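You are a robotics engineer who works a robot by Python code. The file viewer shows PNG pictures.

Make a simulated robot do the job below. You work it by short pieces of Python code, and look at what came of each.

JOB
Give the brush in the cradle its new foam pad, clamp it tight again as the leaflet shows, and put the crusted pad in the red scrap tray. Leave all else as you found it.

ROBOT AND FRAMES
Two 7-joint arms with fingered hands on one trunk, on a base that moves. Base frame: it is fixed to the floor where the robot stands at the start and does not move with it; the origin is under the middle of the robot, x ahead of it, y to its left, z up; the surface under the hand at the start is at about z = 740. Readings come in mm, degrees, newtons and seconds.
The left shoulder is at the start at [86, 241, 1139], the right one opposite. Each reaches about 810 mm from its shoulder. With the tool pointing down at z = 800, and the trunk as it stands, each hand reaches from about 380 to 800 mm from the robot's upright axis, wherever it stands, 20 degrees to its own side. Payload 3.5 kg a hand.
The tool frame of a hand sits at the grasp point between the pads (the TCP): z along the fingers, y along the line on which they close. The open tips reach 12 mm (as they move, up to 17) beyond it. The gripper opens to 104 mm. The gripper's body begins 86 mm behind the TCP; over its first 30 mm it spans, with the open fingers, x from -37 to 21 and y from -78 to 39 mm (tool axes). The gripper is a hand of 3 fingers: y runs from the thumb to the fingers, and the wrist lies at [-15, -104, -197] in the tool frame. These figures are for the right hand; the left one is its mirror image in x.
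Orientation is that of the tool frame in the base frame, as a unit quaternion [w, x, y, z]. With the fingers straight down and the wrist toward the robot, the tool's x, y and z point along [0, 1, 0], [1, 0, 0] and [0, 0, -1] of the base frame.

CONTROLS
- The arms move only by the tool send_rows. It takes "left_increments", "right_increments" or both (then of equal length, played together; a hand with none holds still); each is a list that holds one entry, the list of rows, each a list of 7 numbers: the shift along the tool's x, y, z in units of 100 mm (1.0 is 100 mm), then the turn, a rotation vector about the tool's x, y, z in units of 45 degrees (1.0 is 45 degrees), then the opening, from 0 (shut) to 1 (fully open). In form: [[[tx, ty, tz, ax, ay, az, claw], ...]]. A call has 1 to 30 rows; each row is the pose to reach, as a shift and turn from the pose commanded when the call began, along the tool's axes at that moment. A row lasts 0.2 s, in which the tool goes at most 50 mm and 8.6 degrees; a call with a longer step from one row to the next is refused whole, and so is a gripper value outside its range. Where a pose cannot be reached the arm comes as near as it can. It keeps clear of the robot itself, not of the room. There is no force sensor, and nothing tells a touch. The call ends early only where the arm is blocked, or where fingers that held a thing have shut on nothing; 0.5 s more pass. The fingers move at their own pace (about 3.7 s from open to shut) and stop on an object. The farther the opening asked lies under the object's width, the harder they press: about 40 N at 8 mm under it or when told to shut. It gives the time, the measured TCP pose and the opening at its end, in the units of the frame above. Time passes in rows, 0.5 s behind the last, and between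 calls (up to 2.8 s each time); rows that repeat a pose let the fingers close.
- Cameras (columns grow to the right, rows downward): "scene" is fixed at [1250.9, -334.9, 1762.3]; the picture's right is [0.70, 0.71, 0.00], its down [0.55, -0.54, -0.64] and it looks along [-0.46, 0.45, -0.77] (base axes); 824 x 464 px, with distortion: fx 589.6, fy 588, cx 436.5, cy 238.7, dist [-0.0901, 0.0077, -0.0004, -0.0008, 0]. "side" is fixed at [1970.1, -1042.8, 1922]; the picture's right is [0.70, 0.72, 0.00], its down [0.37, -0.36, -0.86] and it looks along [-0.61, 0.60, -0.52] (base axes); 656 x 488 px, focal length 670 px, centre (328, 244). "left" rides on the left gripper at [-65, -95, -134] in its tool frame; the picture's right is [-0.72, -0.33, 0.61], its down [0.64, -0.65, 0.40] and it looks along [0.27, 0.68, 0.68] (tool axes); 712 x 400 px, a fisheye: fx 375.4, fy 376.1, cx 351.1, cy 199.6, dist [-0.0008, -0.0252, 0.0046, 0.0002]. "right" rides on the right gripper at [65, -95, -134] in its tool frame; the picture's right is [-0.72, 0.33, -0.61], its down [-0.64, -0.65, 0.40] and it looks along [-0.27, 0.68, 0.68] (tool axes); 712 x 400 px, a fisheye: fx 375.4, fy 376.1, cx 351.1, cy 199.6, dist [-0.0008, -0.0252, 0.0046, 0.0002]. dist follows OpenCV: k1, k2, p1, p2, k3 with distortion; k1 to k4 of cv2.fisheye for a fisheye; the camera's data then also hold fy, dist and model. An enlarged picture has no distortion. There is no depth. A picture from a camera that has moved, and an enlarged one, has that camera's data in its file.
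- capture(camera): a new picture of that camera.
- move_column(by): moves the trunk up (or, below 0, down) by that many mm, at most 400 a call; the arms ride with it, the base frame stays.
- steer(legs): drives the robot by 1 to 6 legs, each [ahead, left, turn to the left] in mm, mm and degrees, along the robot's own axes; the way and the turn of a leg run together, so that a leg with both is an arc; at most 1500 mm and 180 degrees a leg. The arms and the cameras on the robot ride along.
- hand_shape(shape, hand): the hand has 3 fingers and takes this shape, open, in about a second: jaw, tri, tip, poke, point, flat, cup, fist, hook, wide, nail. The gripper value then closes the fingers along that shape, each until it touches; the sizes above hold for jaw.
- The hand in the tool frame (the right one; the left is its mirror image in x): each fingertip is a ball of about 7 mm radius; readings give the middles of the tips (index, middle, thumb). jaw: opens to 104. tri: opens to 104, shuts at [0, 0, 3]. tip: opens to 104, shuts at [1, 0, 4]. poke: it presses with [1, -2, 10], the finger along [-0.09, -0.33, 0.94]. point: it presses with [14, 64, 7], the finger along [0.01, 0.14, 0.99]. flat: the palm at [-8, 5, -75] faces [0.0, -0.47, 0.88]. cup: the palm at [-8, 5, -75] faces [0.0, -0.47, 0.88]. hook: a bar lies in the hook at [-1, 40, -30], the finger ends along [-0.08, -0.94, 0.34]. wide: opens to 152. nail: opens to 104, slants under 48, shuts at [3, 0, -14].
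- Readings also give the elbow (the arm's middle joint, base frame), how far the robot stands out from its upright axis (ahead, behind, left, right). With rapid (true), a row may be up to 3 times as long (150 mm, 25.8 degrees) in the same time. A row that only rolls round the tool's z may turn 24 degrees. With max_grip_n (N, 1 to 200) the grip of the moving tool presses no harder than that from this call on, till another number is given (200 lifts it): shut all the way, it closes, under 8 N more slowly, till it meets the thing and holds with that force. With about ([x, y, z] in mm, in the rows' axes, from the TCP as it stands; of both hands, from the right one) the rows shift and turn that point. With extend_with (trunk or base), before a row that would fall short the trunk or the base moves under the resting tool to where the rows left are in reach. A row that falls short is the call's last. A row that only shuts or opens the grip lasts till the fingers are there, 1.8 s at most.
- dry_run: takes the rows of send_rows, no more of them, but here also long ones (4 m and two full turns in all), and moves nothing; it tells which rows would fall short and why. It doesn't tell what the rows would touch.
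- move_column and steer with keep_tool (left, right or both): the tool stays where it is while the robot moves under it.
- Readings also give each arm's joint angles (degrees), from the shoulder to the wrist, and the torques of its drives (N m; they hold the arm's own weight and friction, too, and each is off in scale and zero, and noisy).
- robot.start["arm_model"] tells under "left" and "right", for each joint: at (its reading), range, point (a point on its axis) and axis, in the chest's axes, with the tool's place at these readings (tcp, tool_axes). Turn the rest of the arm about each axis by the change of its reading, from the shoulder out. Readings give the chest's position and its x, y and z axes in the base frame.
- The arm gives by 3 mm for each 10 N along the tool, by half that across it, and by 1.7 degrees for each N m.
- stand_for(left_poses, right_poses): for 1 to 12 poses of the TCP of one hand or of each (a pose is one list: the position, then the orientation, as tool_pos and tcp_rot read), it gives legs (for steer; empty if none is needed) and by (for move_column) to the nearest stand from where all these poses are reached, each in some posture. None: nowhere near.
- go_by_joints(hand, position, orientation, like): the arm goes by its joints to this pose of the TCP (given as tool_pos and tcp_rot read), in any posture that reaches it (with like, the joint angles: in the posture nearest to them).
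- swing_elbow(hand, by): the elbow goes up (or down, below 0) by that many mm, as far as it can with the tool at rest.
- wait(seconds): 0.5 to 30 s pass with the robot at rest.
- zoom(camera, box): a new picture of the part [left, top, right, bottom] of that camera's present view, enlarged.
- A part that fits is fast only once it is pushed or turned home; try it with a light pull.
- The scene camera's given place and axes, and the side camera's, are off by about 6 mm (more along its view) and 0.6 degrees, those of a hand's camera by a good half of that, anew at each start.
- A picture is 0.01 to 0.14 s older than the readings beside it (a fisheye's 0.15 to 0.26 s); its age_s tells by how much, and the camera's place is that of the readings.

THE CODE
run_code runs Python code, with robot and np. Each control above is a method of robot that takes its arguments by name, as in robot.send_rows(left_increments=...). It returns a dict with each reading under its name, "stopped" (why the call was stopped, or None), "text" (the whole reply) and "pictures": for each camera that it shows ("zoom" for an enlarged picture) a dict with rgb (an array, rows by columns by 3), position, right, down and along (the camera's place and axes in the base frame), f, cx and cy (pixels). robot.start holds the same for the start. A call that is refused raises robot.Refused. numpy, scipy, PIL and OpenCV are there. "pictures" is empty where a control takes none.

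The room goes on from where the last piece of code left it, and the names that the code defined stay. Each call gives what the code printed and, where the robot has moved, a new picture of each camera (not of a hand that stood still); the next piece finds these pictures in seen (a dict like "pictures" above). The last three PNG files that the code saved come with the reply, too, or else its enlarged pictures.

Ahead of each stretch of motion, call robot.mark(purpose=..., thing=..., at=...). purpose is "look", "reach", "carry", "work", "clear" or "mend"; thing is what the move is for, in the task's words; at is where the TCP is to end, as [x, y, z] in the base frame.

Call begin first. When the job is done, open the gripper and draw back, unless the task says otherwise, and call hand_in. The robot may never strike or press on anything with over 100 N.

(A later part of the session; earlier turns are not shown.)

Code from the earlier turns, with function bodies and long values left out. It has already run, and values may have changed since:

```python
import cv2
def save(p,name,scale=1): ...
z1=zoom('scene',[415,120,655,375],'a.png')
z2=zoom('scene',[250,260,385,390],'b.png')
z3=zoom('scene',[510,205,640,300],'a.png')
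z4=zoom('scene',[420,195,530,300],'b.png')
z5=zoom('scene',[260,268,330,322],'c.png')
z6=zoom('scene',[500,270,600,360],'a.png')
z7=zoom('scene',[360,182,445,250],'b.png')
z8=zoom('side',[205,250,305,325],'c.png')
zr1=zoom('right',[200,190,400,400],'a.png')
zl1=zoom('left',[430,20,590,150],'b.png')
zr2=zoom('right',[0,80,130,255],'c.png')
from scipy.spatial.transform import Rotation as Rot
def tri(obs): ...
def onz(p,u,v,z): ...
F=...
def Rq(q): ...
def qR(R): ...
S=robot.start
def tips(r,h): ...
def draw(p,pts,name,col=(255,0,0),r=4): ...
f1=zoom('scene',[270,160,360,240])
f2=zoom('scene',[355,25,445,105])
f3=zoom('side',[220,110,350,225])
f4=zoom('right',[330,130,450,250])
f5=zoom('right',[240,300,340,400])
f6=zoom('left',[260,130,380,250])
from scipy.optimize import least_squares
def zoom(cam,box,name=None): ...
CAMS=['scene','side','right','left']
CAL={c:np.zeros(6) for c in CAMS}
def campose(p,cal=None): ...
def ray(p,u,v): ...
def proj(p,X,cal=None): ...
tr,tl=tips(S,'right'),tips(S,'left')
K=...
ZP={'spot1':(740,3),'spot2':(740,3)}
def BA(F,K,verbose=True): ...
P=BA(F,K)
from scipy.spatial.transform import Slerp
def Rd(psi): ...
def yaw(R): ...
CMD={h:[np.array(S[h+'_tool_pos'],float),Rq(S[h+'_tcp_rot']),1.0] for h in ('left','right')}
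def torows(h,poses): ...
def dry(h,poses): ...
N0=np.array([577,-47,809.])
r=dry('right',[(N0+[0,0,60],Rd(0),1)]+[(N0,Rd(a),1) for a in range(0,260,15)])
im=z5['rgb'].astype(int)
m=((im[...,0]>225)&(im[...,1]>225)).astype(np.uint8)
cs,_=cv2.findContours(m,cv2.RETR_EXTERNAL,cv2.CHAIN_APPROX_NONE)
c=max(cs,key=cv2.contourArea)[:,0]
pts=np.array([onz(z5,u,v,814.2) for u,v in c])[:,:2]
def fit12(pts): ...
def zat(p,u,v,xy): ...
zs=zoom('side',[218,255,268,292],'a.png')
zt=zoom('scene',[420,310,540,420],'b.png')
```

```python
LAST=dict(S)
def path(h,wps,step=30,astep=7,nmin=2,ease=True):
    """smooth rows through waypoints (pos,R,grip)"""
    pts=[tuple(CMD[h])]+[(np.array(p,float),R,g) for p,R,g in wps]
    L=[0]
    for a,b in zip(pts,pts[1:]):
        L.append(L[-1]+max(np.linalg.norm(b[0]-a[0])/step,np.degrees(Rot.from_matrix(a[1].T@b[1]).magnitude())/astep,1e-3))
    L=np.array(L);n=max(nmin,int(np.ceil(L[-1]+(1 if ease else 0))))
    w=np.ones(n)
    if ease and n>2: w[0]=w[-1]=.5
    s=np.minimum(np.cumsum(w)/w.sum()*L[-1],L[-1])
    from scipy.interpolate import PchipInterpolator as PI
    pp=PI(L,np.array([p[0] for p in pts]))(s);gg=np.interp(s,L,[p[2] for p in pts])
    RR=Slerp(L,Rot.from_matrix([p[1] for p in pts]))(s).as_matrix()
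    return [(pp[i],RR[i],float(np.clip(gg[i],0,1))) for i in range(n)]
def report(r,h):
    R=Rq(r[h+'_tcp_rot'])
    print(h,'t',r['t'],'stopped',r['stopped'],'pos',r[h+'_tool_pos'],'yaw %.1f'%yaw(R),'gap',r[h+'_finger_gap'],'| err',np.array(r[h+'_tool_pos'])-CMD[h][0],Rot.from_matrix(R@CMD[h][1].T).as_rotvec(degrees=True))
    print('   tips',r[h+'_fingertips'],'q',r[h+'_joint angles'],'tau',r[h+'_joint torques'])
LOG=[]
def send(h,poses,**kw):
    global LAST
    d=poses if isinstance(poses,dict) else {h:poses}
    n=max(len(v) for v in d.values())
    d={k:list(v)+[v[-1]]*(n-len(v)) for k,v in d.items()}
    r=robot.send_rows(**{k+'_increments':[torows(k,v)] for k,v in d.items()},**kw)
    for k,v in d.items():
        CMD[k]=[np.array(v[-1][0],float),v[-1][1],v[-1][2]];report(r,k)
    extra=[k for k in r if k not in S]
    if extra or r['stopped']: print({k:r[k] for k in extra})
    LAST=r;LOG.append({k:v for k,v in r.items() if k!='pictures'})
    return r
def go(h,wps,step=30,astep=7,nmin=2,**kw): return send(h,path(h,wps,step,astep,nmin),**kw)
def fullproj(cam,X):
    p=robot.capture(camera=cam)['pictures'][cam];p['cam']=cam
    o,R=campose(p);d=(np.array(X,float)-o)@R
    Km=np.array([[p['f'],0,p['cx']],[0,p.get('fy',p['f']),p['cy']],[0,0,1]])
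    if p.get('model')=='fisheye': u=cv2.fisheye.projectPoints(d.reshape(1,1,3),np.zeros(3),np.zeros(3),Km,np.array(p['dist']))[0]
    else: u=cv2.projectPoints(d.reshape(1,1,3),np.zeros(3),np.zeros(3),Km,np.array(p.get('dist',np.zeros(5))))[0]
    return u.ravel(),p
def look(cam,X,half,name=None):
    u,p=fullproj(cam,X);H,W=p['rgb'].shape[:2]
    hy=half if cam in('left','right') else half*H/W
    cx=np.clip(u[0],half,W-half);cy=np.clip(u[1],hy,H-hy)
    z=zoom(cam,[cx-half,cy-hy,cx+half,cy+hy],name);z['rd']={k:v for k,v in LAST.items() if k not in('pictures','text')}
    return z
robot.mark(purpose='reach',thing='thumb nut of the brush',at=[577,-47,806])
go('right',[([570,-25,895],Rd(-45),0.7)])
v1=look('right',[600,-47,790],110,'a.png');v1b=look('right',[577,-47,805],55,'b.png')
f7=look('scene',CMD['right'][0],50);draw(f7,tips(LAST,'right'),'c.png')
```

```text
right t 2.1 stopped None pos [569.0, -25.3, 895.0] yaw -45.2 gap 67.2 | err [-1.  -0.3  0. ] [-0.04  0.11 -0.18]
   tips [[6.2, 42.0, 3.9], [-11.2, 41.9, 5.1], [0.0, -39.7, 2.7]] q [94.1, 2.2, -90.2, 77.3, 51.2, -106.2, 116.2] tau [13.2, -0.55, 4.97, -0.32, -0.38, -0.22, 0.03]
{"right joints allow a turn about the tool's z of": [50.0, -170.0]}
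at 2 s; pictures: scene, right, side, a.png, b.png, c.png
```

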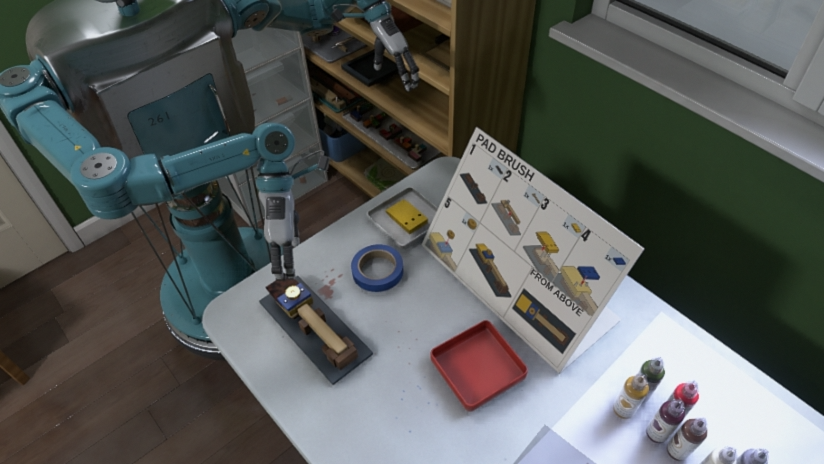

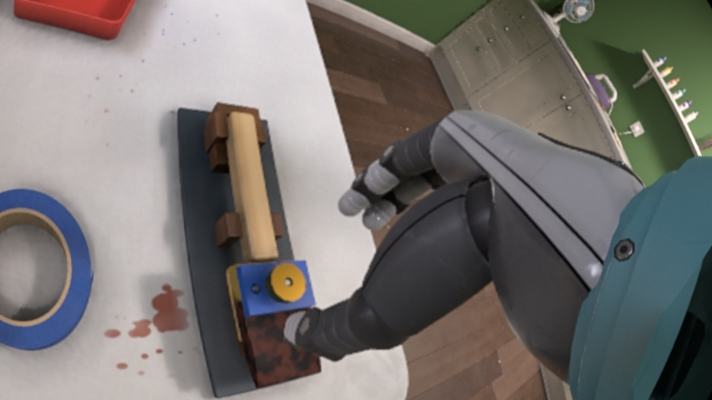

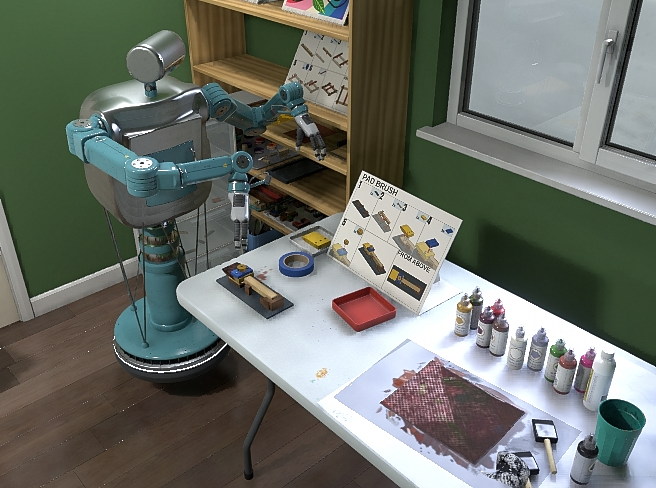

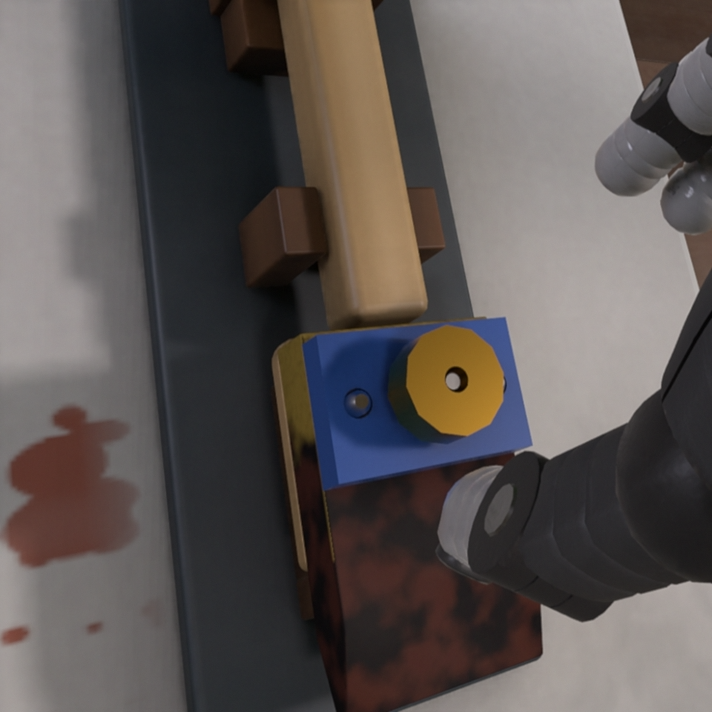

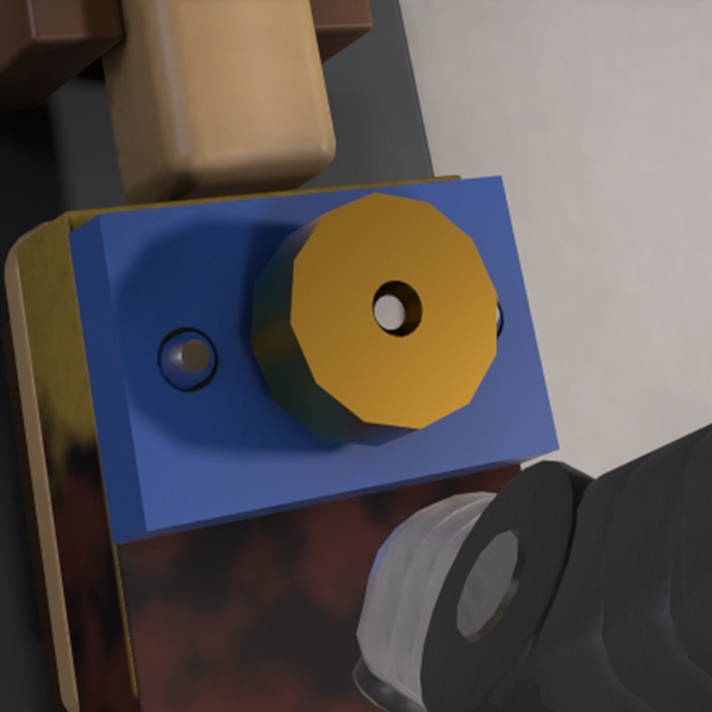

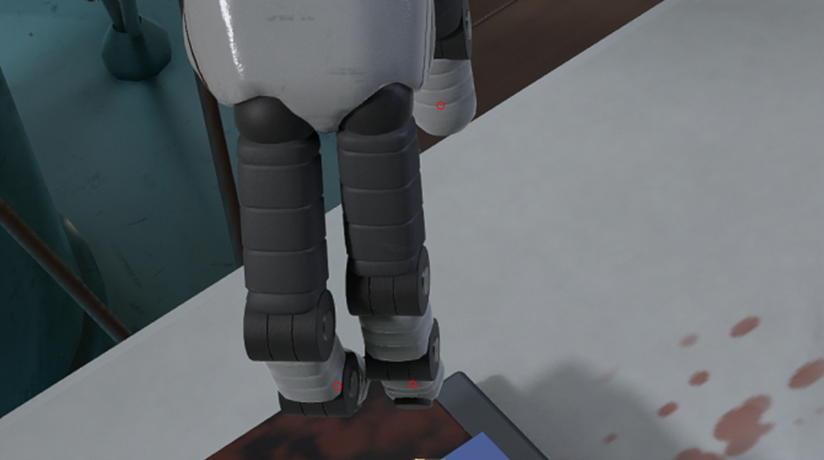

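```python
def add(p,**kw):
    for k,(u,v) in kw.items(): F.setdefault(k,[]).append((p,u,v))
add(v1b,pinL=(195,355),nut=(397,308),pl_a=(99,214),pl_b=(147,531),pl_c=(500,176),pl_d=(558,448))
add(v1,spot2=(15,635))
K.append((f7,tips(LAST,'right')[2],444,104,1.0))
P=BA(F,K)
go('right',[([577,-46,842],Rd(-77.2),0.48)])
v2=look('right',[577,-47,805],70,'a.png')
f8=look('scene',[577,-47,825],40);draw(f8,tips(LAST,'right'),'b.png')
f9=look('side',[577,-47,825],30);draw(f9,tips(LAST,'right'),'c.png')
```

```text
scene [  6.1  -10.47  -1.14   0.19   0.71   0.41] [3.35 3.45 2.72 0.15 0.15 0.12]
side [ 0.08  1.97 -3.26 -0.04 -0.01 -0.22] [4.31 4.44 5.4  0.12 0.12 0.15]
right [ 4.15  2.66 -7.57  0.27  0.01 -0.11] [0.97 1.05 0.83 0.16 0.17 0.14]
left [-0.8  -5.47  2.6   0.21 -0.29 -0.34] [1.39 1.32 2.02 0.25 0.26 0.23]
h1 [569.34 267.44 761.49] [0.62 0.74 1.04] [('sc', 0.4), ('le', 0.27), ('ri', 0.08)]
h2 [570.63 287.52 761.16] [0.64 0.76 1.02] [('sc', 0.31), ('le', 0.31), ('ri', 0.19)]
h3 [571.87 307.32 761.34] [0.66 0.79 1.  ] [('sc', 0.16), ('le', 0.13), ('ri', 0.05)]
c1 [589.46 258.33 760.91] [0.64 0.76 1.13] [('sc', 1.24), ('le', 0.28), ('ri', 0.42)]
c2 [592.93 313.6  761.18] [0.68 0.82 1.02] [('sc', 0.33), ('le', 0.38), ('ri', 0.07)]
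c3 [499.55 264.55 753.54] [0.63 0.71 1.05] [('sc', 0.13), ('le', 0.16), ('ri', 0.1)]
pinL [578.94 -27.63 801.08] [0.5  0.49 0.87] [('sc', 0.2), ('si', 0.29), ('ri', 0.13), ('ri', 0.23)]
pinR [576.16 -67.2  799.34] [1.1  0.76 1.38] [('sc', 0.17), ('si', 0.17)]
nut [577.91 -47.66 813.67] [0.55 0.53 0.88] [('sc', 0.18), ('si', 0.31), ('ri', 0.2)]
pl_a [596.77 -20.34 799.65] [0.52 0.5  0.87] [('sc', 0.43), ('si', 0.32), ('ri', 0.29), ('ri', 0.27)]
pl_b [561.05 -19.19 799.2 ] [0.47 0.48 0.88] [('sc', 0.14), ('si', 0.13), ('ri', 0.2), ('ri', 0.19)]
pl_c [594.86 -76.12 799.54] [0.59 0.55 0.9 ] [('sc', 0.21), ('si', 0.13), ('ri', 0.12)]
pl_d [559.05 -74.82 799.43] [0.56 0.55 0.93] [('sc', 0.17), ('si', 0.16), ('ri', 0.07)]
cr_a [764.38  -5.34 751.49] [0.82 0.65 1.11] [('sc', 0.6), ('si', 0.32), ('ri', 0.24)]
cr_b [505.87   3.87 750.39] [0.5  0.54 1.12] [('sc', 0.1), ('ri', 0.08)]
cr_c [ 758.55 -101.27  747.49] [1.11 0.84 1.51] [('sc', 0.2), ('si', 0.21)]
cr_d [503.19 -94.33 749.95] [1.25 0.83 1.53] [('sc', 0.01), ('si', 0.01)]
spot1 [547.15  50.12 742.76] [0.51 0.51 0.97] [('sc', 0.11), ('si', 0.16), ('ri', 0.02)]
spot2 [549.55  37.99 742.18] [0.49 0.45 0.98] [('sc', 0.34), ('si', 0.19), ('ri', 0.13), ('ri', 0.27)]
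[('sc', 1.63), ('sc', 1.0), ('sc', 1.41), ('sc', 0.15), ('sc', 0.81), ('sc', 1.59), ('si', 2.23), ('si', 0.72), ('si', 1.17), ('si', 0.95), ('si', 1.02), ('si', 1.07), ('ri', 0.92), ('ri', 2.36), ('le', 0.71), ('le', 0.32), ('ri', 4.59), ('sc', 1.14)]
right t 3.8 stopped None pos [574.3, -46.0, 842.3] yaw -77.1 gap 48.8 | err [-2.7  0.   0.3] [-0.03  0.23  0.06]
   tips [[6.1, 31.1, 4.1], [-11.2, 32.2, 3.7], [-0.4, -31.5, 2.2]] q [89.0, -7.5, -91.7, 51.8, 55.4, -109.8, 134.1] tau [13.97, -0.42, 3.12, 0.18, -0.36, -0.39, 0.05]
{"right joints allow a turn about the tool's z of": [20.0, -200.0]}
at 4 s; pictures: scene, right, side, a.png, b.png, c.png
```

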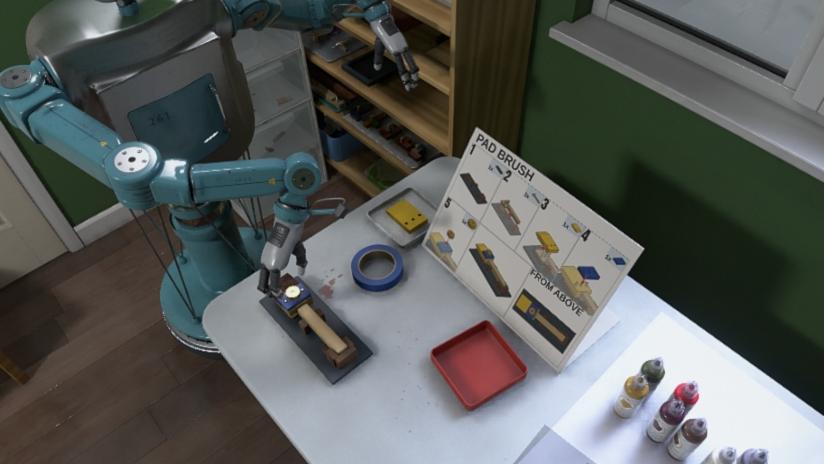

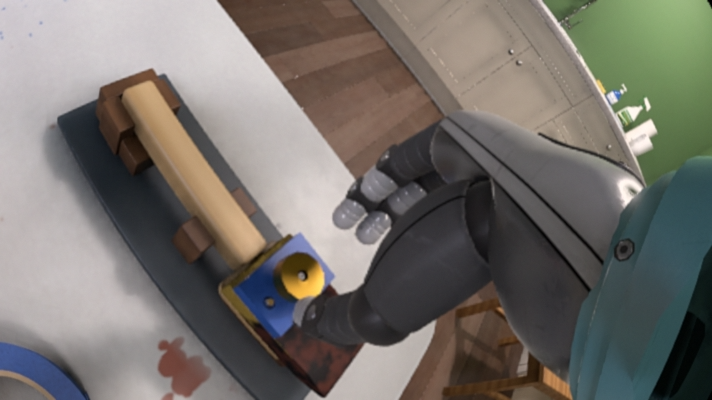

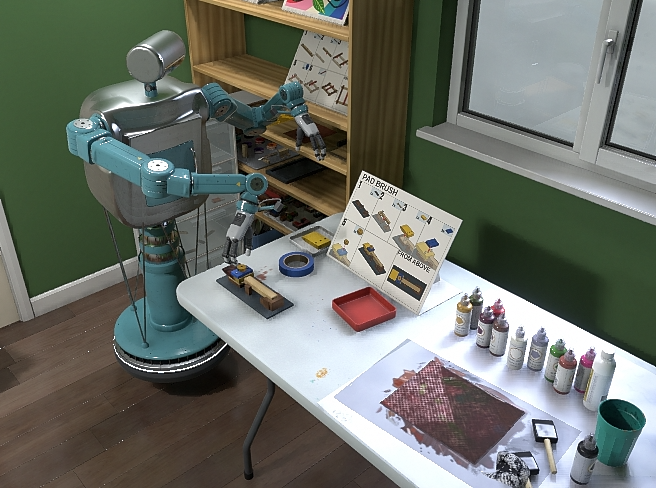

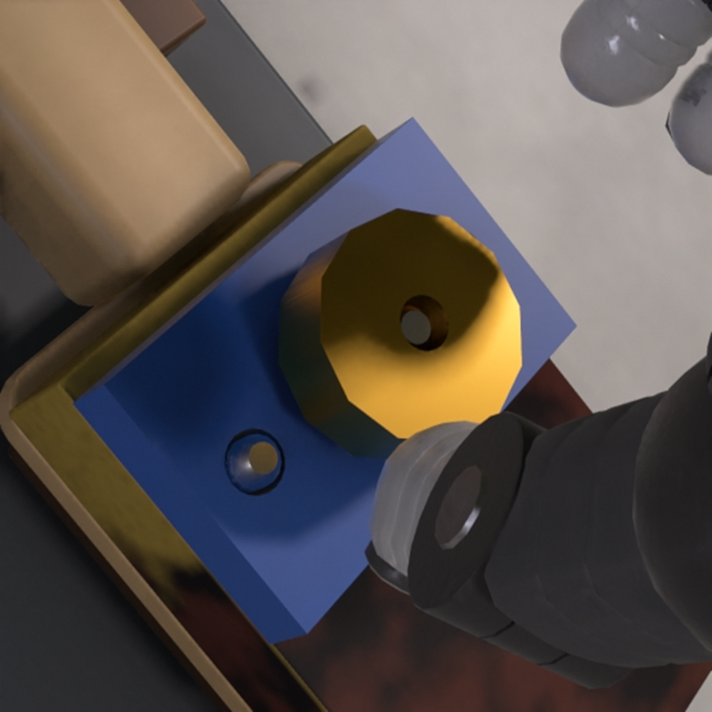

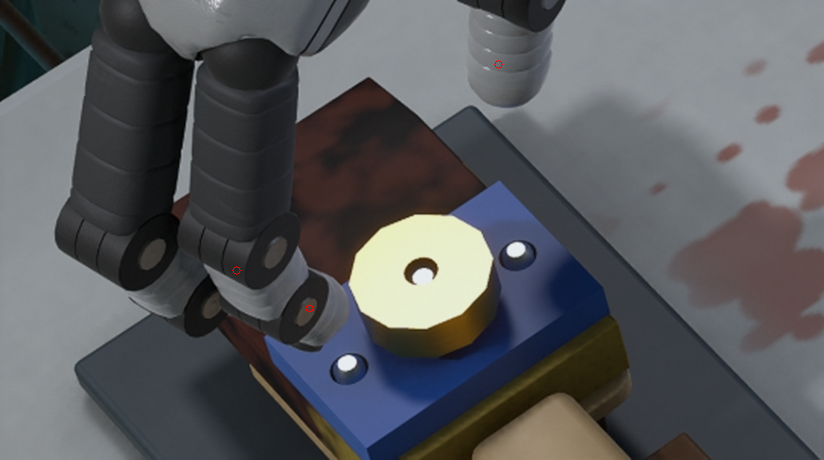

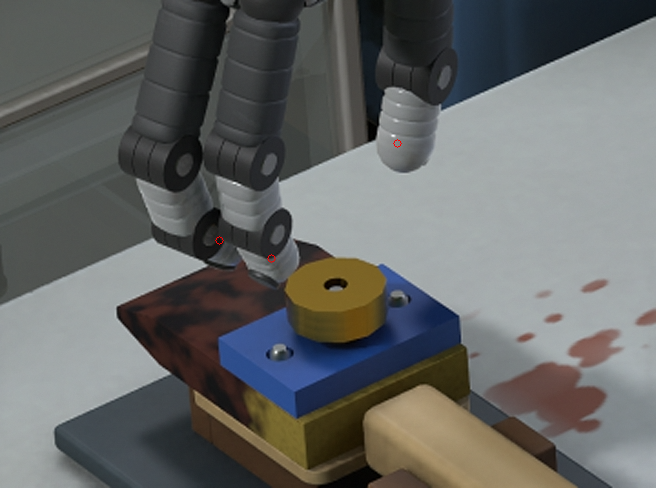

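```python
print(LAST['text'])
for l in LOG: print(l['robot x, y, heading'],l['chest position'])
add(v2,pinL=(262,458),nut=(424,323),pl_a=(103,384),pl_b=(307,634),pl_c=(413,117),pl_d=(577,325))
t=tips(LAST,'right')
K+= [(f8,t[2],509,68,1.0),(f9,t[2],405,146,1.0)]
P=BA(F,K)
print(v2['position'],np.array(LAST['right_tool_pos'])+Rq(LAST['right_tcp_rot'])@[65,-95,-134])
print(Rq(LAST['right_tcp_rot']).T@(v2['position']-LAST['right_tool_pos']),Rq(S['right_tcp_rot']).T@(zr1['position']-S['right_tool_pos']),Rq(v1['rd']['right_tcp_rot']).T@(v1['position']-v1['rd']['right_tool_pos']))
def drawtips(p,h,name):
    im=p['rgb'].copy()
    for X in tips(p['rd'],h):
        u=proj(p,X);o,R=campose(p);cv2.circle(im,(int(round(u[0])),int(round(u[1]))),int(7*p['f']/((X-o)@R[:,2])),(255,0,0),1)
    save(im,name)
v2b=look('right',[575,-46,838],90);drawtips(v2b,'right','a.png')
```

```text
t: 3.8
left_tool_pos: [322.1, 466.6, 945.6]
left_tcp_rot: [0.001, 0.708, 0.706, 0.0]
left_finger_gap: 103.5
left_shape: jaw
left_fingertips: [[-6.2, 57.8, 3.5], [11.1, 59.0, 3.9], [-0.2, -59.0, 2.1]]
left_joint angles: [-22.0, 46.6, 63.6, 135.1, 72.4, -92.0, 4.6]
left_joint torques: [0.53, 7.63, 4.33, 1.67, 0.05, 0.67, -0.04]
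left_elbow: [-4.6, 475.5, 971.2]
right_tool_pos: [574.3, -46.0, 842.3]
right_tcp_rot: [0.0, 0.994, 0.112, -0.002]
right_finger_gap: 48.8
right_shape: jaw
right_fingertips: [[6.1, 31.1, 4.1], [-11.2, 32.2, 3.7], [-0.4, -31.5, 2.2]]
right_joint angles: [89.0, -7.5, -91.7, 51.8, 55.4, -109.8, 134.1]
right_joint torques: [13.97, -0.42, 3.12, 0.18, -0.36, -0.39, 0.05]
right_elbow: [376.5, -172.7, 1080.4]
right joints allow a turn about the tool's z of: [20.0, -200.0]
trunk travel left (down, up): [-237.0, 518.0]
robot x, y, heading: [1.8, -2.4, 0.1]
stands out: [631.0, 240.0, 553.0, 300.0]
chest position: [67.1, -0.3, 1142.9]
chest axes: [[0.983, 0.0, -0.1836], [0.0, 1.0, -0.0001], [0.1836, 0.0001, 0.983]]
[1.8, -2.4, 0.1] [67.2, -0.4, 1143.0]
[1.8, -2.4, 0.1] [67.1, -0.3, 1142.9]
scene [ 5.21 -8.61  6.26  0.32  0.71  0.46] [3.33 3.41 2.43 0.15 0.15 0.12]
side [-1.29  1.85  7.89 -0.02  0.01 -0.21] [4.29 4.42 5.09 0.12 0.12 0.15]
right [ 2.36  1.95 -7.98  0.22  0.14 -0.2 ] [0.85 0.93 0.81 0.15 0.17 0.14]
left [-1.08 -5.42  3.23  0.27 -0.19 -0.37] [1.35 1.34 2.02 0.26 0.25 0.23]
h1 [568.48 267.39 762.39] [0.62 0.72 0.97] [('sc', 0.39), ('le', 0.26), ('ri', 0.09)]
h2 [569.78 287.38 762.02] [0.64 0.74 0.96] [('sc', 0.29), ('le', 0.33), ('ri', 0.2)]
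h3 [571.02 307.08 762.15] [0.67 0.76 0.94] [('sc', 0.12), ('le', 0.18), ('ri', 0.07)]
c1 [588.49 258.31 761.87] [0.64 0.73 1.06] [('sc', 1.2), ('le', 0.29), ('ri', 0.4)]
c2 [591.97 313.32 761.99] [0.68 0.79 0.96] [('sc', 0.35), ('le', 0.3), ('ri', 0.04)]
c3 [499.03 264.54 754.45] [0.64 0.69 0.99] [('sc', 0.25), ('le', 0.26), ('ri', 0.14)]
pinL [578.26 -26.12 801.96] [0.49 0.42 0.75] [('sc', 0.17), ('si', 0.31), ('ri', 0.12), ('ri', 1.06), ('ri', 0.83)]
pinR [575.65 -65.59 800.29] [1.1  0.71 1.29] [('sc', 0.15), ('si', 0.15)]
nut [577.35 -45.96 814.42] [0.57 0.46 0.79] [('sc', 0.31), ('si', 0.45), ('ri', 1.11), ('ri', 0.68)]
pl_a [596.04 -18.82 800.44] [0.5  0.43 0.75] [('sc', 0.33), ('si', 0.28), ('ri', 0.52), ('ri', 1.33), ('ri', 0.4)]
pl_b [560.43 -17.67 800.04] [0.47 0.42 0.76] [('sc', 0.19), ('si', 0.14), ('ri', 0.44), ('ri', 1.38), ('ri', 0.71)]
pl_c [594.28 -74.39 800.54] [0.58 0.47 0.78] [('sc', 0.24), ('si', 0.15), ('ri', 0.76), ('ri', 0.82)]
pl_d [558.7  -73.11 800.52] [0.57 0.47 0.81] [('sc', 0.25), ('si', 0.09), ('ri', 0.88), ('ri', 0.9)]
cr_a [762.85  -4.21 752.72] [0.79 0.62 1.  ] [('sc', 0.68), ('si', 0.4), ('ri', 0.21)]
cr_b [505.37   5.16 751.47] [0.52 0.5  0.98] [('sc', 0.06), ('ri', 0.05)]
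cr_c [756.89 -99.49 748.54] [1.06 0.78 1.43] [('sc', 0.15), ('si', 0.16)]
cr_d [502.75 -92.36 750.94] [1.25 0.78 1.44] [('sc', 0.02), ('si', 0.02)]
spot1 [546.5   51.2  743.85] [0.53 0.49 0.83] [('sc', 0.13), ('si', 0.13), ('ri', 0.11)]
spot2 [549.18  39.12 743.37] [0.53 0.44 0.85] [('sc', 0.52), ('si', 0.15), ('ri', 0.53), ('ri', 1.32)]
[('sc', 1.88), ('sc', 0.29), ('sc', 0.47), ('sc', 0.68), ('sc', 1.35), ('sc', 1.99), ('si', 1.56), ('si', 0.07), ('si', 0.41), ('si', 0.99), ('si', 0.69), ('si', 0.68), ('ri', 1.3), ('ri', 1.52), ('le', 0.62), ('le', 0.25), ('ri', 4.44), ('sc', 1.75), ('sc', 3.02), ('si', 2.9)]
[616.8  62.4 976.4] [617.06  61.14 976.08]
[  65.02  -96.28 -134.32] [  65.6   -95.92 -133.97] [  66.98  -95.28 -134.35]
at 4 s; pictures: a.png
```

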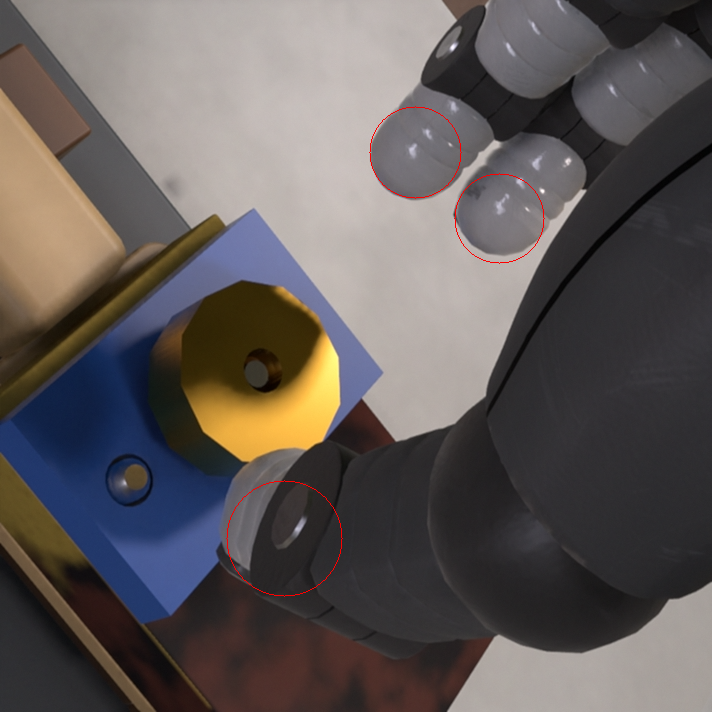

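```python
for p,rd in ((zr1,S),(v1,v1['rd']),(v2,v2['rd'])):
    campose(p);M=Rq(rd['right_tcp_rot']).T@p['R0'];print(M.T.round(4).ravel().tolist(),Rot.from_matrix(M).as_rotvec(degrees=True))
    print('  vs cmd',Rot.from_matrix(Rd({0:0,2.1:-45,3.8:-77.2}[rd['t']]).T@p['R0']).as_rotvec(degrees=True), Rd({0:0,2.1:-45,3.8:-77.2}[rd['t']]).T@(p['position']-{0:np.array(S['right_tool_pos']),2.1:np.array([570,-25,895]),3.8:np.array([577,-46,842])}[rd['t']]))
def FK(h,rd):
    m=S['arm_model'][h];q=np.array(rd[h+'_joint angles'])-m['at']
    R=np.eye(3);t=np.zeros(3)
    for i in range(7):
        a=np.array(m['axis'][i]);Ri=Rot.from_rotvec(a/np.linalg.norm(a)*np.radians(q[i])).as_matrix();pt=np.array(m['point'][i])
        t=t+R@(pt-Ri@pt);R=R@Ri
    C=np.array(rd['chest axes']).T
    return np.array(rd['chest position'])+C@(R@m['tcp']+t),C@R@np.array(m['tool_axes']).T
for rd in (S,v1['rd'],v2['rd']):
    p,R=FK('right',rd);print(p,rd['right_tool_pos'],yaw(R))
```

```text
[-0.7205, 0.3267, -0.6117, -0.6393, -0.6547, 0.4033, -0.2688, 0.6816, 0.6805] [-38.76  47.76 134.53]
  vs cmd [-38.83  47.96 134.48] [  65.6  -96.3 -133.7]
[-0.72, 0.3274, -0.6118, -0.64, -0.6542, 0.4031, -0.2682, 0.6818, 0.6806] [-38.74  47.76 134.47]
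  vs cmd [-38.95  47.63 134.59] [  66.61  -95.46 -134.3 ]
[-0.7189, 0.3278, -0.613, -0.6418, -0.6517, 0.4042, -0.267, 0.684, 0.6789] [-38.75  47.92 134.29]
  vs cmd [-38.97  47.8  134.13] [  62.83  -96.89 -134.4 ]
[546.68  38.13 972.86] [546.2, 39.0, 972.5] -0.057570710541051257
[569.88 -25.61 895.51] [569.0, -25.3, 895.0] -45.24122725459843
[575.48 -46.84 842.41] [574.3, -46.0, 842.3] -77.07470250742453
at 4 s; pictures: none, as the robot has not moved
```

```python
RD0={k:v for k,v in S.items() if k not in('pictures','text','arm_model')}
for p in (z1,z2,z3,z4,z5,z6,z7,z8,f1,f2,f3,f4,f5,f6,zr1,zr2,zl1,zs,zt): p['rd']=RD0
Mr=Rot.from_rotvec([-38.75,47.8,134.43],degrees=True).as_matrix()
campose(zl1);Ml=Rq(S['left_tcp_rot']).T@zl1['R0']
MOUNT={'right':(np.array([65.3,-95.4,-134.2]),Mr),'left':(np.array([-65.3,-95.4,-134.2]),Ml)}
STOP={}
def rv(v): return Rot.from_rotvec(np.radians(v)).as_matrix()
def handpose(h,rd,stop=None):
    e=(STOP if stop is None else stop).get((h,rd['t']),np.zeros(6))
    return np.array(rd[h+'_tool_pos'])+e[:3],rv(e[3:])@Rq(rd[h+'_tcp_rot'])
def campose(p,cal=None,stop=None):
    cam=p['cam'];c=(CAL if cal is None else cal)[cam]
    if cam in MOUNT:
        t,Rh=handpose(cam,p['rd'],stop);o=t+Rh@MOUNT[cam][0];R=Rh@MOUNT[cam][1]
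    else:
        if 'R0' not in p:
            U,_,Vt=np.linalg.svd(np.array([p['right'],p['down'],p['along']]).T);p['R0']=U@Vt
        o=np.array(p['position']);R=p['R0']
    return o+R@c[:3],R@rv(c[3:])
def proj(p,X,pose=None):
    o,R=pose or campose(p);d=(np.array(X,float)-o)@R
    return np.stack([p['cx']+p['f']*d[...,0]/d[...,2],p['cy']+p['f']*d[...,1]/d[...,2]],-1)
def tips(rd,h):
    t,R=handpose(h,rd);return t+np.array(rd[h+'_fingertips'])@R.T
K=[(f1,'right',0,486,357,1.5),(f1,'right',1,441,390,1.5),(f1,'right',2,246,180,1.2),
(f2,'left',0,460,362,1.5),(f2,'left',1,492,349,1.5),(f2,'left',2,286,244,1.2),
(f3,'right',0,258,444,2),(f3,'right',1,241,453,2),(f3,'right',2,147,388,2),(f3,'left',2,381,169,2),(f3,'left',0,471,212,2),(f3,'left',1,487,207,2),
(f4,'right',0,185,318,1.),(f4,'right',1,298,426,1.),(f6,'left',0,476,383,1.),(f6,'left',1,358,492,1.),(f5,'right',2,325,530,2),
(f7,'right',2,444,104,1.),(f8,'right',2,509,68,1.0),(f9,'right',2,405,146,1.0),
(v2b,'right',0,416,153,.7),(v2b,'right',1,501,210,.7),(v2b,'right',2,282,510,1.5)]
def BA(verbose=True,show=None):
    names=[n for n in F if len(F[n])>1]
    stops=sorted({(o[0]['cam'],o[0]['rd']['t']) for n in names for o in F[n] if o[0]['cam'] in MOUNT}|{(k[1],k[0]['rd']['t']) for k in K})
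    n0=24+6*len(stops)
    x0=np.concatenate([CAL[c] for c in CAMS]+[STOP.get(s,np.zeros(6)) for s in stops]+[tri([o[:3] for o in F[n]])[0] for n in names])
    def res(x,lab=None):
        cal={c:x[6*i:6*i+6] for i,c in enumerate(CAMS)};st={s:x[24+6*i:30+6*i] for i,s in enumerate(stops)}
        cache={}
        def cp(p):
            k=(p['cam'],p['rd']['t'] if p['cam'] in MOUNT else 0)
            if k not in cache: cache[k]=campose(p,cal,st)
            return cache[k]
        out=[]
        for c in CAMS: out+=list(cal[c]/(np.array([6,6,10,.6,.6,.6])*(1 if c in('scene','side') else .55)))
        for s in stops: out+=list(st[s]/[.7,.7,.7,.15,.15,.15])
        for i,n in enumerate(names):
            X=x[n0+3*i:n0+3+3*i]
            for o in F[n]:
                p=o[0];e=(proj(p,X,cp(p))-o[1:3])*np.linalg.norm(X-p['position'])/p['f']
                if lab is not None: lab.setdefault(n,[]).append(p['cam'][:2]+'%.2f'%np.linalg.norm(e))
                out+=list(e/((0.15 if p['cam'] in MOUNT and p['rd']['t']>0 else .25)*(3 if n[:3]=='cr_' or n=='c1' else 1)))
            if n in ZP: out.append((X[2]-ZP[n][0])/ZP[n][1])
        for p,h,j,u,v,s in K:
            t,R=handpose(h,p['rd'],st);X=t+R@p['rd'][h+'_fingertips'][j]
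            e=(proj(p,X,cp(p))-[u,v])*np.linalg.norm(X-p['position'])/p['f']
            if lab is not None: lab.setdefault('K',[]).append(p['cam'][:2]+h[0]+str(j)+' %.1f'%np.linalg.norm(e))
            out+=list(e/s)
        return np.array(out)
    r=least_squares(res,x0,loss='soft_l1',f_scale=2,max_nfev=15)
    lab={};res(r.x,lab);sd=np.sqrt(np.diag(np.linalg.inv(r.jac.T@r.jac)))
    for i,c in enumerate(CAMS):
        CAL[c]=r.x[6*i:6*i+6];print(c,CAL[c],sd[6*i:6*i+6])
    for i,s in enumerate(stops):
        STOP[s]=r.x[24+6*i:30+6*i]
        if verbose: print(s,STOP[s])
    P={n:r.x[n0+3*i:n0+3+3*i] for i,n in enumerate(names)}
    if verbose:
        for i,n in enumerate(names):
            if show is None or n in show: print(n,P[n],sd[n0+3*i:n0+3+3*i],*lab[n])
        print(lab.get('K'))
    return P
P=BA()
```

```text
scene [ 5.17 -8.67  1.38  0.28  0.72  0.56] [3.4  3.28 2.84 0.15 0.16 0.13]
side [-1.86  3.44 -1.36 -0.    0.02 -0.16] [4.4  4.6  5.72 0.12 0.12 0.17]
right [ 3.68  1.99 -6.67 -0.06 -0.22 -0.15] [0.73 0.81 0.78 0.19 0.18 0.15]
left [-1.36 -3.79  4.49  0.07 -0.21 -0.08] [1.25 1.17 1.79 0.24 0.25 0.22]
('left', 0.0) [ 0.22 -0.06 -0.12  0.01 -0.03  0.06]
('right', 0.0) [-0.36 -0.17 -0.1   0.1   0.04 -0.04]
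('right', 2.1) [-0.14  0.62  0.09 -0.07  0.03  0.05]
('right', 3.8) [ 0.29 -0.4  -0.04  0.02  0.01  0.01]
h1 [568.13 267.8  760.6 ] [0.72 0.76 1.  ] sc0.35 le0.22 ri0.02
h2 [569.44 287.85 760.31] [0.74 0.78 1.  ] sc0.24 le0.26 ri0.15
h3 [570.7  307.64 760.52] [0.76 0.8  1.  ] sc0.11 le0.09 ri0.04
c1 [588.17 258.68 760.01] [0.84 0.83 1.22] sc1.30 le0.40 ri0.58
c2 [591.74 313.88 760.3 ] [0.78 0.83 1.03] sc0.39 le0.41 ri0.06
c3 [498.34 265.06 752.91] [0.74 0.73 0.99] sc0.16 le0.19 ri0.11
pinL [577.23 -27.11 800.57] [0.57 0.59 0.7 ] sc0.04 si0.43 ri0.41 ri0.15 ri0.11
pinR [574.43 -66.57 798.65] [0.86 0.73 0.99] sc0.16 si0.17
nut [576.3  -46.96 812.85] [0.57 0.61 0.69] sc0.16 si0.49 ri0.06 ri0.13
pl_a [595.28 -19.83 798.92] [0.57 0.59 0.71] sc0.54 si0.17 ri0.25 ri0.06 ri0.15
pl_b [559.5  -18.57 798.66] [0.57 0.58 0.7 ] sc0.12 si0.19 ri0.13 ri0.05 ri0.10
pl_c [593.02 -75.48 798.75] [0.61 0.66 0.72] sc0.24 si0.14 ri0.07 ri0.07
pl_d [557.35 -74.15 798.77] [0.6  0.65 0.73] sc0.16 si0.14 ri0.11 ri0.07
cr_a [762.08  -4.74 749.95] [1.   0.91 1.17] sc0.79 si0.66 ri0.25
cr_b [504.35   4.49 750.08] [0.77 0.77 1.29] sc0.06 ri0.05
cr_c [ 756.71 -100.97  746.77] [1.6  1.24 2.09] sc0.07 si0.08
cr_d [501.12 -93.44 749.1 ] [1.99 1.24 2.15] sc0.00 si0.00
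spot1 [545.57  50.65 742.23] [0.63 0.6  0.81] sc0.14 si0.12 ri0.04
spot2 [547.84  38.53 741.62] [0.64 0.59 0.82] sc0.28 si0.22 ri0.16 ri0.02
['scr0 1.7', 'scr1 0.7', 'scr2 0.9', 'scl0 0.2', 'scl1 0.7', 'scl2 0.9', 'sir0 2.1', 'sir1 0.7', 'sir2 1.1', 'sil2 1.1', 'sil0 0.8', 'sil1 0.8', 'rir0 0.5', 'rir1 1.4', 'lel0 0.5', 'lel1 0.3', 'rir2 4.0', 'scr2 0.6', 'scr2 2.1', 'sir2 1.8', 'rir0 0.8', 'rir1 0.5', 'rir2 3.5']
at 4 s; pictures: none, as the robot has not moved
```

```python
import time;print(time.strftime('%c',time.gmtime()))
NUT=np.array([576.3,-47.0,0]);OFF=np.array([-1.5,0.5,0])
def npose(psi,z,g,bias=(0,0,0)):
    R=Rd(psi);return (NUT+[0,0,z]-R@OFF+np.array(bias),R,g)
print(npose(-77.2,812.8,0)[0])
go('right',[npose(-77.2,812.8,0.38,(1.5,0.2,0))],step=10)
v3=look('right',[577,-47,808],80);drawtips(v3,'right','a.png')
g1=look('scene',[577,-47,812],36,'b.png')
g2=look('side',[577,-47,810],24,'c.png')
```

```text
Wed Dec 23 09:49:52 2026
[577.65 -46.18 812.8 ]
right t 5.1 stopped None pos [577.4, -48.0, 812.8] yaw -77.1 gap 37.8 | err [-1.75 -2.02  0.  ] [-0.03  0.23  0.06]
   tips [[6.2, 27.4, 4.3], [-10.4, 26.3, 4.3], [-0.1, -26.4, 2.9]] q [86.0, -9.2, -92.9, 46.9, 53.4, -106.1, 133.0] tau [13.92, -0.72, 3.18, 0.31, -0.34, -0.4, 0.08]
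{"right joints allow a turn about the tool's z of": [10.0, -120.0]}
Traceback (most recent call last):
  File "code16", line 8, in <module>
    v3=look('right',[577,-47,808],80);drawtips(v3,'right','a.png')
  File "code11", line 43, in look
    u,p=fullproj(cam,X);H,W=p['rgb'].shape[:2]
        ~~~~~~~~^^^^^^^
  File "code11", line 37, in fullproj
    o,R=campose(p);d=(np.array(X,float)-o)@R
        ~~~~~~~^^^
  File "code15", line 15, in campose
    t,Rh=handpose(cam,p['rd'],stop);o=t+Rh@MOUNT[cam][0];R=Rh@MOUNT[cam][1]
                      ~^^^^^^
KeyError: 'rd'
at 5 s; pictures: scene, right, side
```

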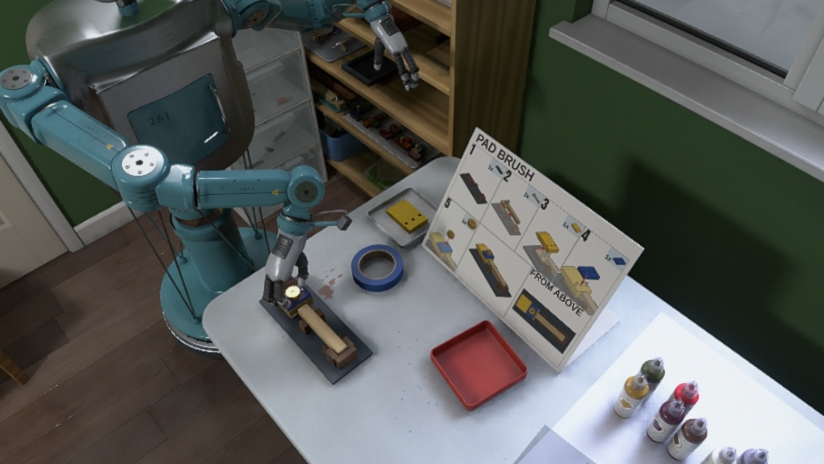

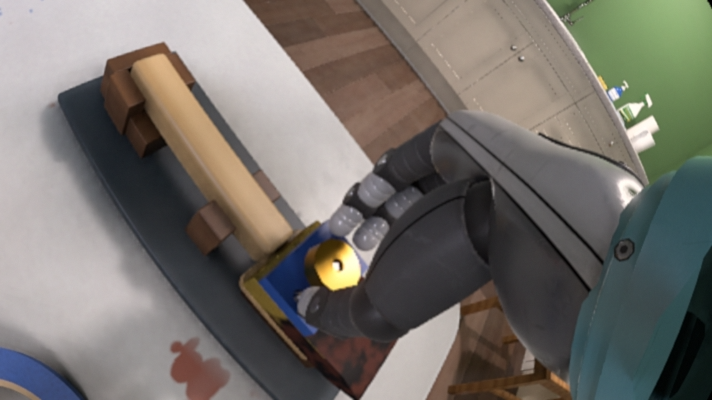

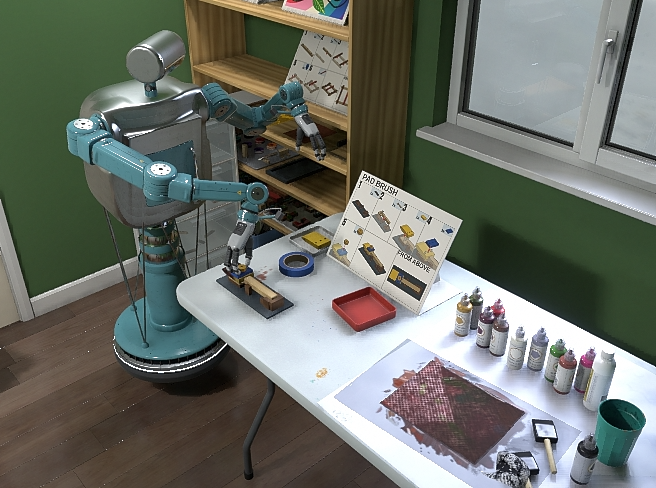

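```python
def RD(): return {k:v for k,v in LAST.items() if k not in('pictures','text')}
FULL={c:{k:v for k,v in p.items()} for c,p in S['pictures'].items()}
def fullproj(cam,X):
    p=dict(FULL[cam]);p['cam']=cam;p['rd']=RD()
    o,R=campose(p);d=(np.array(X,float)-o)@R
    Km=np.array([[p['f'],0,p['cx']],[0,p.get('fy',p['f']),p['cy']],[0,0,1]])
    if p.get('model')=='fisheye': u=cv2.fisheye.projectPoints(d.reshape(1,1,3),np.zeros(3),np.zeros(3),Km,np.array(p['dist']))[0]
    else: u=cv2.projectPoints(d.reshape(1,1,3),np.zeros(3),np.zeros(3),Km,np.array(p.get('dist',np.zeros(5))))[0]
    return u.ravel(),p
v3=look('right',[577,-47,808],80);drawtips(v3,'right','a.png')
g1=look('scene',[577,-47,812],36,'b.png')
g2=look('side',[577,-47,810],24,'c.png')
print(proj(v3,P['nut']),proj(v3,P['pl_a']),FK('right',LAST)[0])
```

```text
[389.83 326.41] [ 76.47 386.39] [578.16 -48.33 812.6 ]
at 5 s; pictures: a.png, b.png, c.png
```

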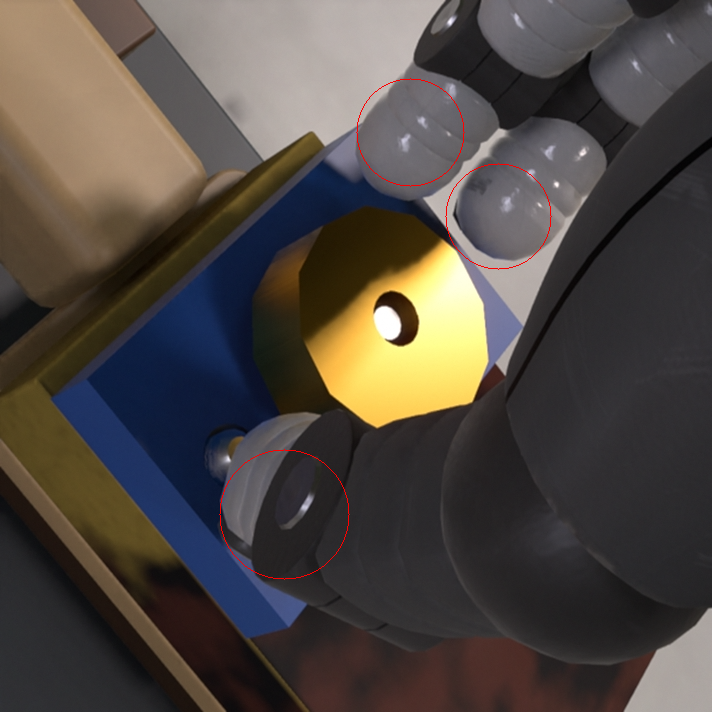

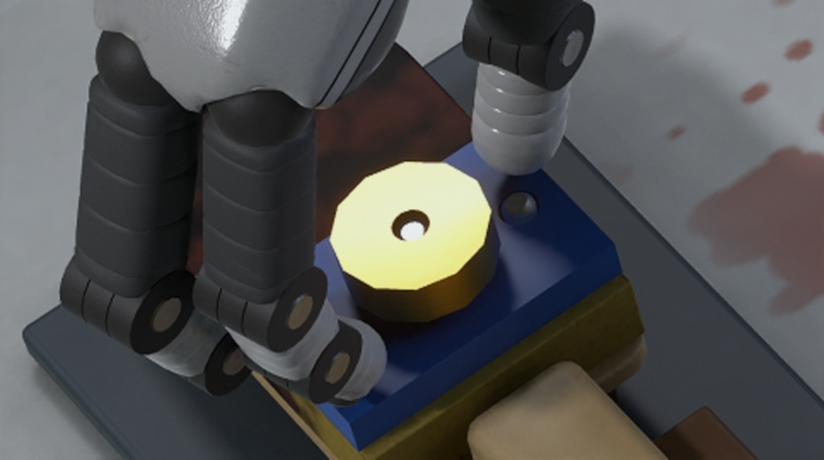

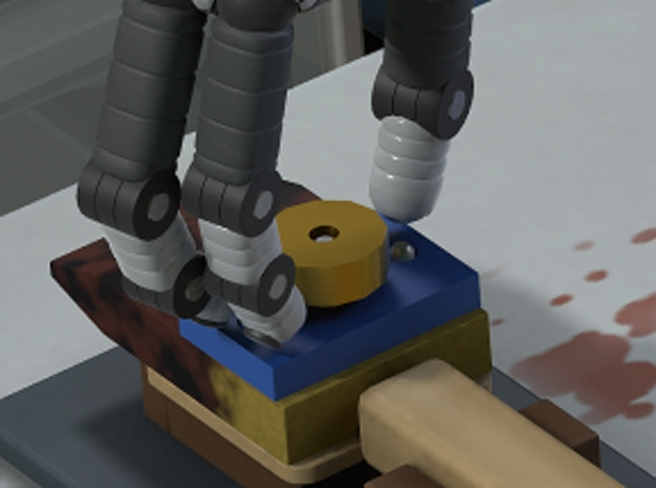

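```python
def pnp(p,obs,pts=None):
    h=p['cam'];k=(h,p['rd']['t']);pts=pts or P
    def res(e):
        cp=campose(p,None,{k:e})
        return np.concatenate([e/[.7,.7,.7,.15,.15,.15]]+[(proj(p,pts[n],cp)-uv)*np.linalg.norm(pts[n]-cp[0])/p['f']/.15 for n,uv in obs.items()])
    r=least_squares(res,np.zeros(6));STOP[k]=r.x
    t,R=handpose(h,p['rd'])
    print('stop corr',r.x,'rms',np.sqrt(np.mean(r.fun[6:]**2))*.15,'true',t,'yaw',yaw(R),'vs cmd',t-CMD[h][0])
    return t,R
o3=dict(nut=(396,319),pl_a=(86,377),pl_b=(289,628),pl_d=(522,327));add(v3,**o3)
t,R=pnp(v3,o3)
for o in ([(g1,517,131),(g2,405,187),(v3,287,480)],[(g1,345,360),(g2,272,312),(v3,410,146)]):
    X,e=tri(o);print(X,e,R.T@(X-t))
print('nut in tool',R.T@(P['nut']-t))
```

```text
stop corr [-0.04  1.33 -0.26 -0.09  0.02 -0.11] rms 0.12160013578652908 true [577.36 -46.67 812.54] yaw -77.2555132635413 vs cmd [-1.79 -0.69 -0.26]
[573.8  -22.12 812.61] [0.85 0.49 0.59] [  1.94 -24.73  -0.11]
[587.98 -70.8  807.93] [0.07 0.13 0.08] [ 5.05 25.87  4.61]
nut in tool [-1.1   0.04 -0.31]
at 5 s; pictures: none, as the robot has not moved
```

```python
TILT=-4.5
def Rg(psi,tilt=None): return Rd(psi)@rv([TILT if tilt is None else tilt,0,0])
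OFF=np.array([-1.3,0.5,2.6])   # grip centre in the tool frame
BIAS={'right':np.array([1.0,0.3,0.]),'left':np.zeros(3)}
def gpose(c,psi,g,h='right',bias=None,tilt=None):
    R=Rg(psi,tilt);o=OFF*([1,1,1] if h=='right' else [-1,1,1])
    return (np.array(c,float)-R@o+(BIAS[h] if bias is None else np.array(bias)),R,g)
def npose(psi,z,g,bias=None): return gpose(NUT+[0,0,z],psi,g,bias=bias)
print(npose(-77.2,808.5,0))
r=dry('right',[npose(-77.2+a,808.5,.38) for a in np.arange(0,211,7.5)])
```

```text
(array([578.41, -45.73, 811.05]), array([[ 0.98,  0.22,  0.02],
       [ 0.22, -0.97, -0.08],
       [ 0.  ,  0.08, -1.  ]]), 0)
right hand would fall short: row 25, 26, 27, 28, 29 (row 25: joint 2 at its end (1 is at the shoulder); short by 1.0 mm and 163.0 degrees; the last pose is in reach with the trunk moved by -150.0 mm; with extend_with the robot looks for a place from which the rows are in reach)
right fingertips at the last pose, as now bent (base frame): [[553.0, -33.0, 809.0], [565.0, -21.0, 809.0], [594.0, -68.0, 806.0]]
at 5 s; pictures: scene, side
```

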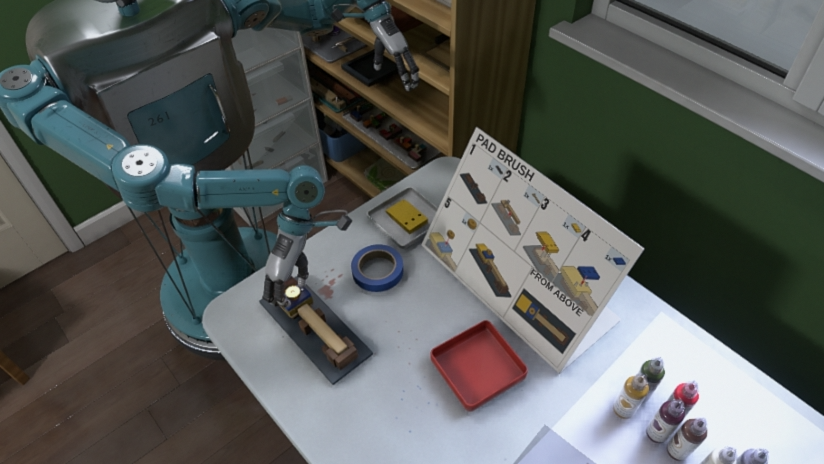

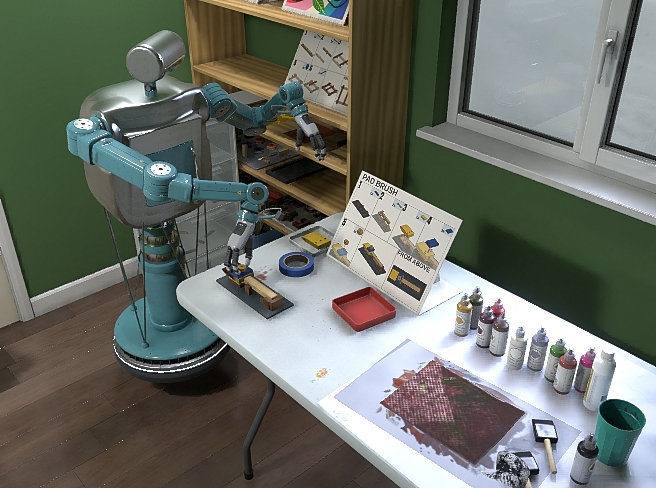

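```python
b=(1.7,0.6,0.2)
send('right',[npose(-77.2,808.6,.33,b),npose(-77.2,808.6,.33,b),npose(-77.2,808.6,.15,b)])
v4=look('right',[577,-47,808],80,'a.png')
g3=look('scene',[577,-47,812],36,'b.png')
g4=look('side',[577,-47,810],24,'c.png')
r=dry('right',[npose(-77.2+a,808.5,.38) for a in np.arange(0,179,7.4)])
```

```text
right t 7.1 stopped None pos [578.3, -46.2, 811.7] yaw -77.0 gap 19.0 | err [-0.81 -0.77  0.35] [0.43 0.33 0.18]
   tips [[5.1, 16.8, 3.4], [-10.5, 17.3, 2.2], [0.1, -18.2, 3.2]] q [85.6, -13.4, -95.1, 41.1, 51.5, -106.6, 131.7] tau [13.1, -0.25, 2.52, -0.07, -0.34, -0.69, 0.09]
{"right joints allow a turn about the tool's z of": [10.0, -130.0]}
every row is in reach
right fingertips at the last pose, as now bent (base frame): [[567.0, -32.0, 810.0], [582.0, -29.0, 810.0], [578.0, -65.0, 807.0]]
at 7 s; pictures: scene, right, side, a.png, b.png, c.png
```

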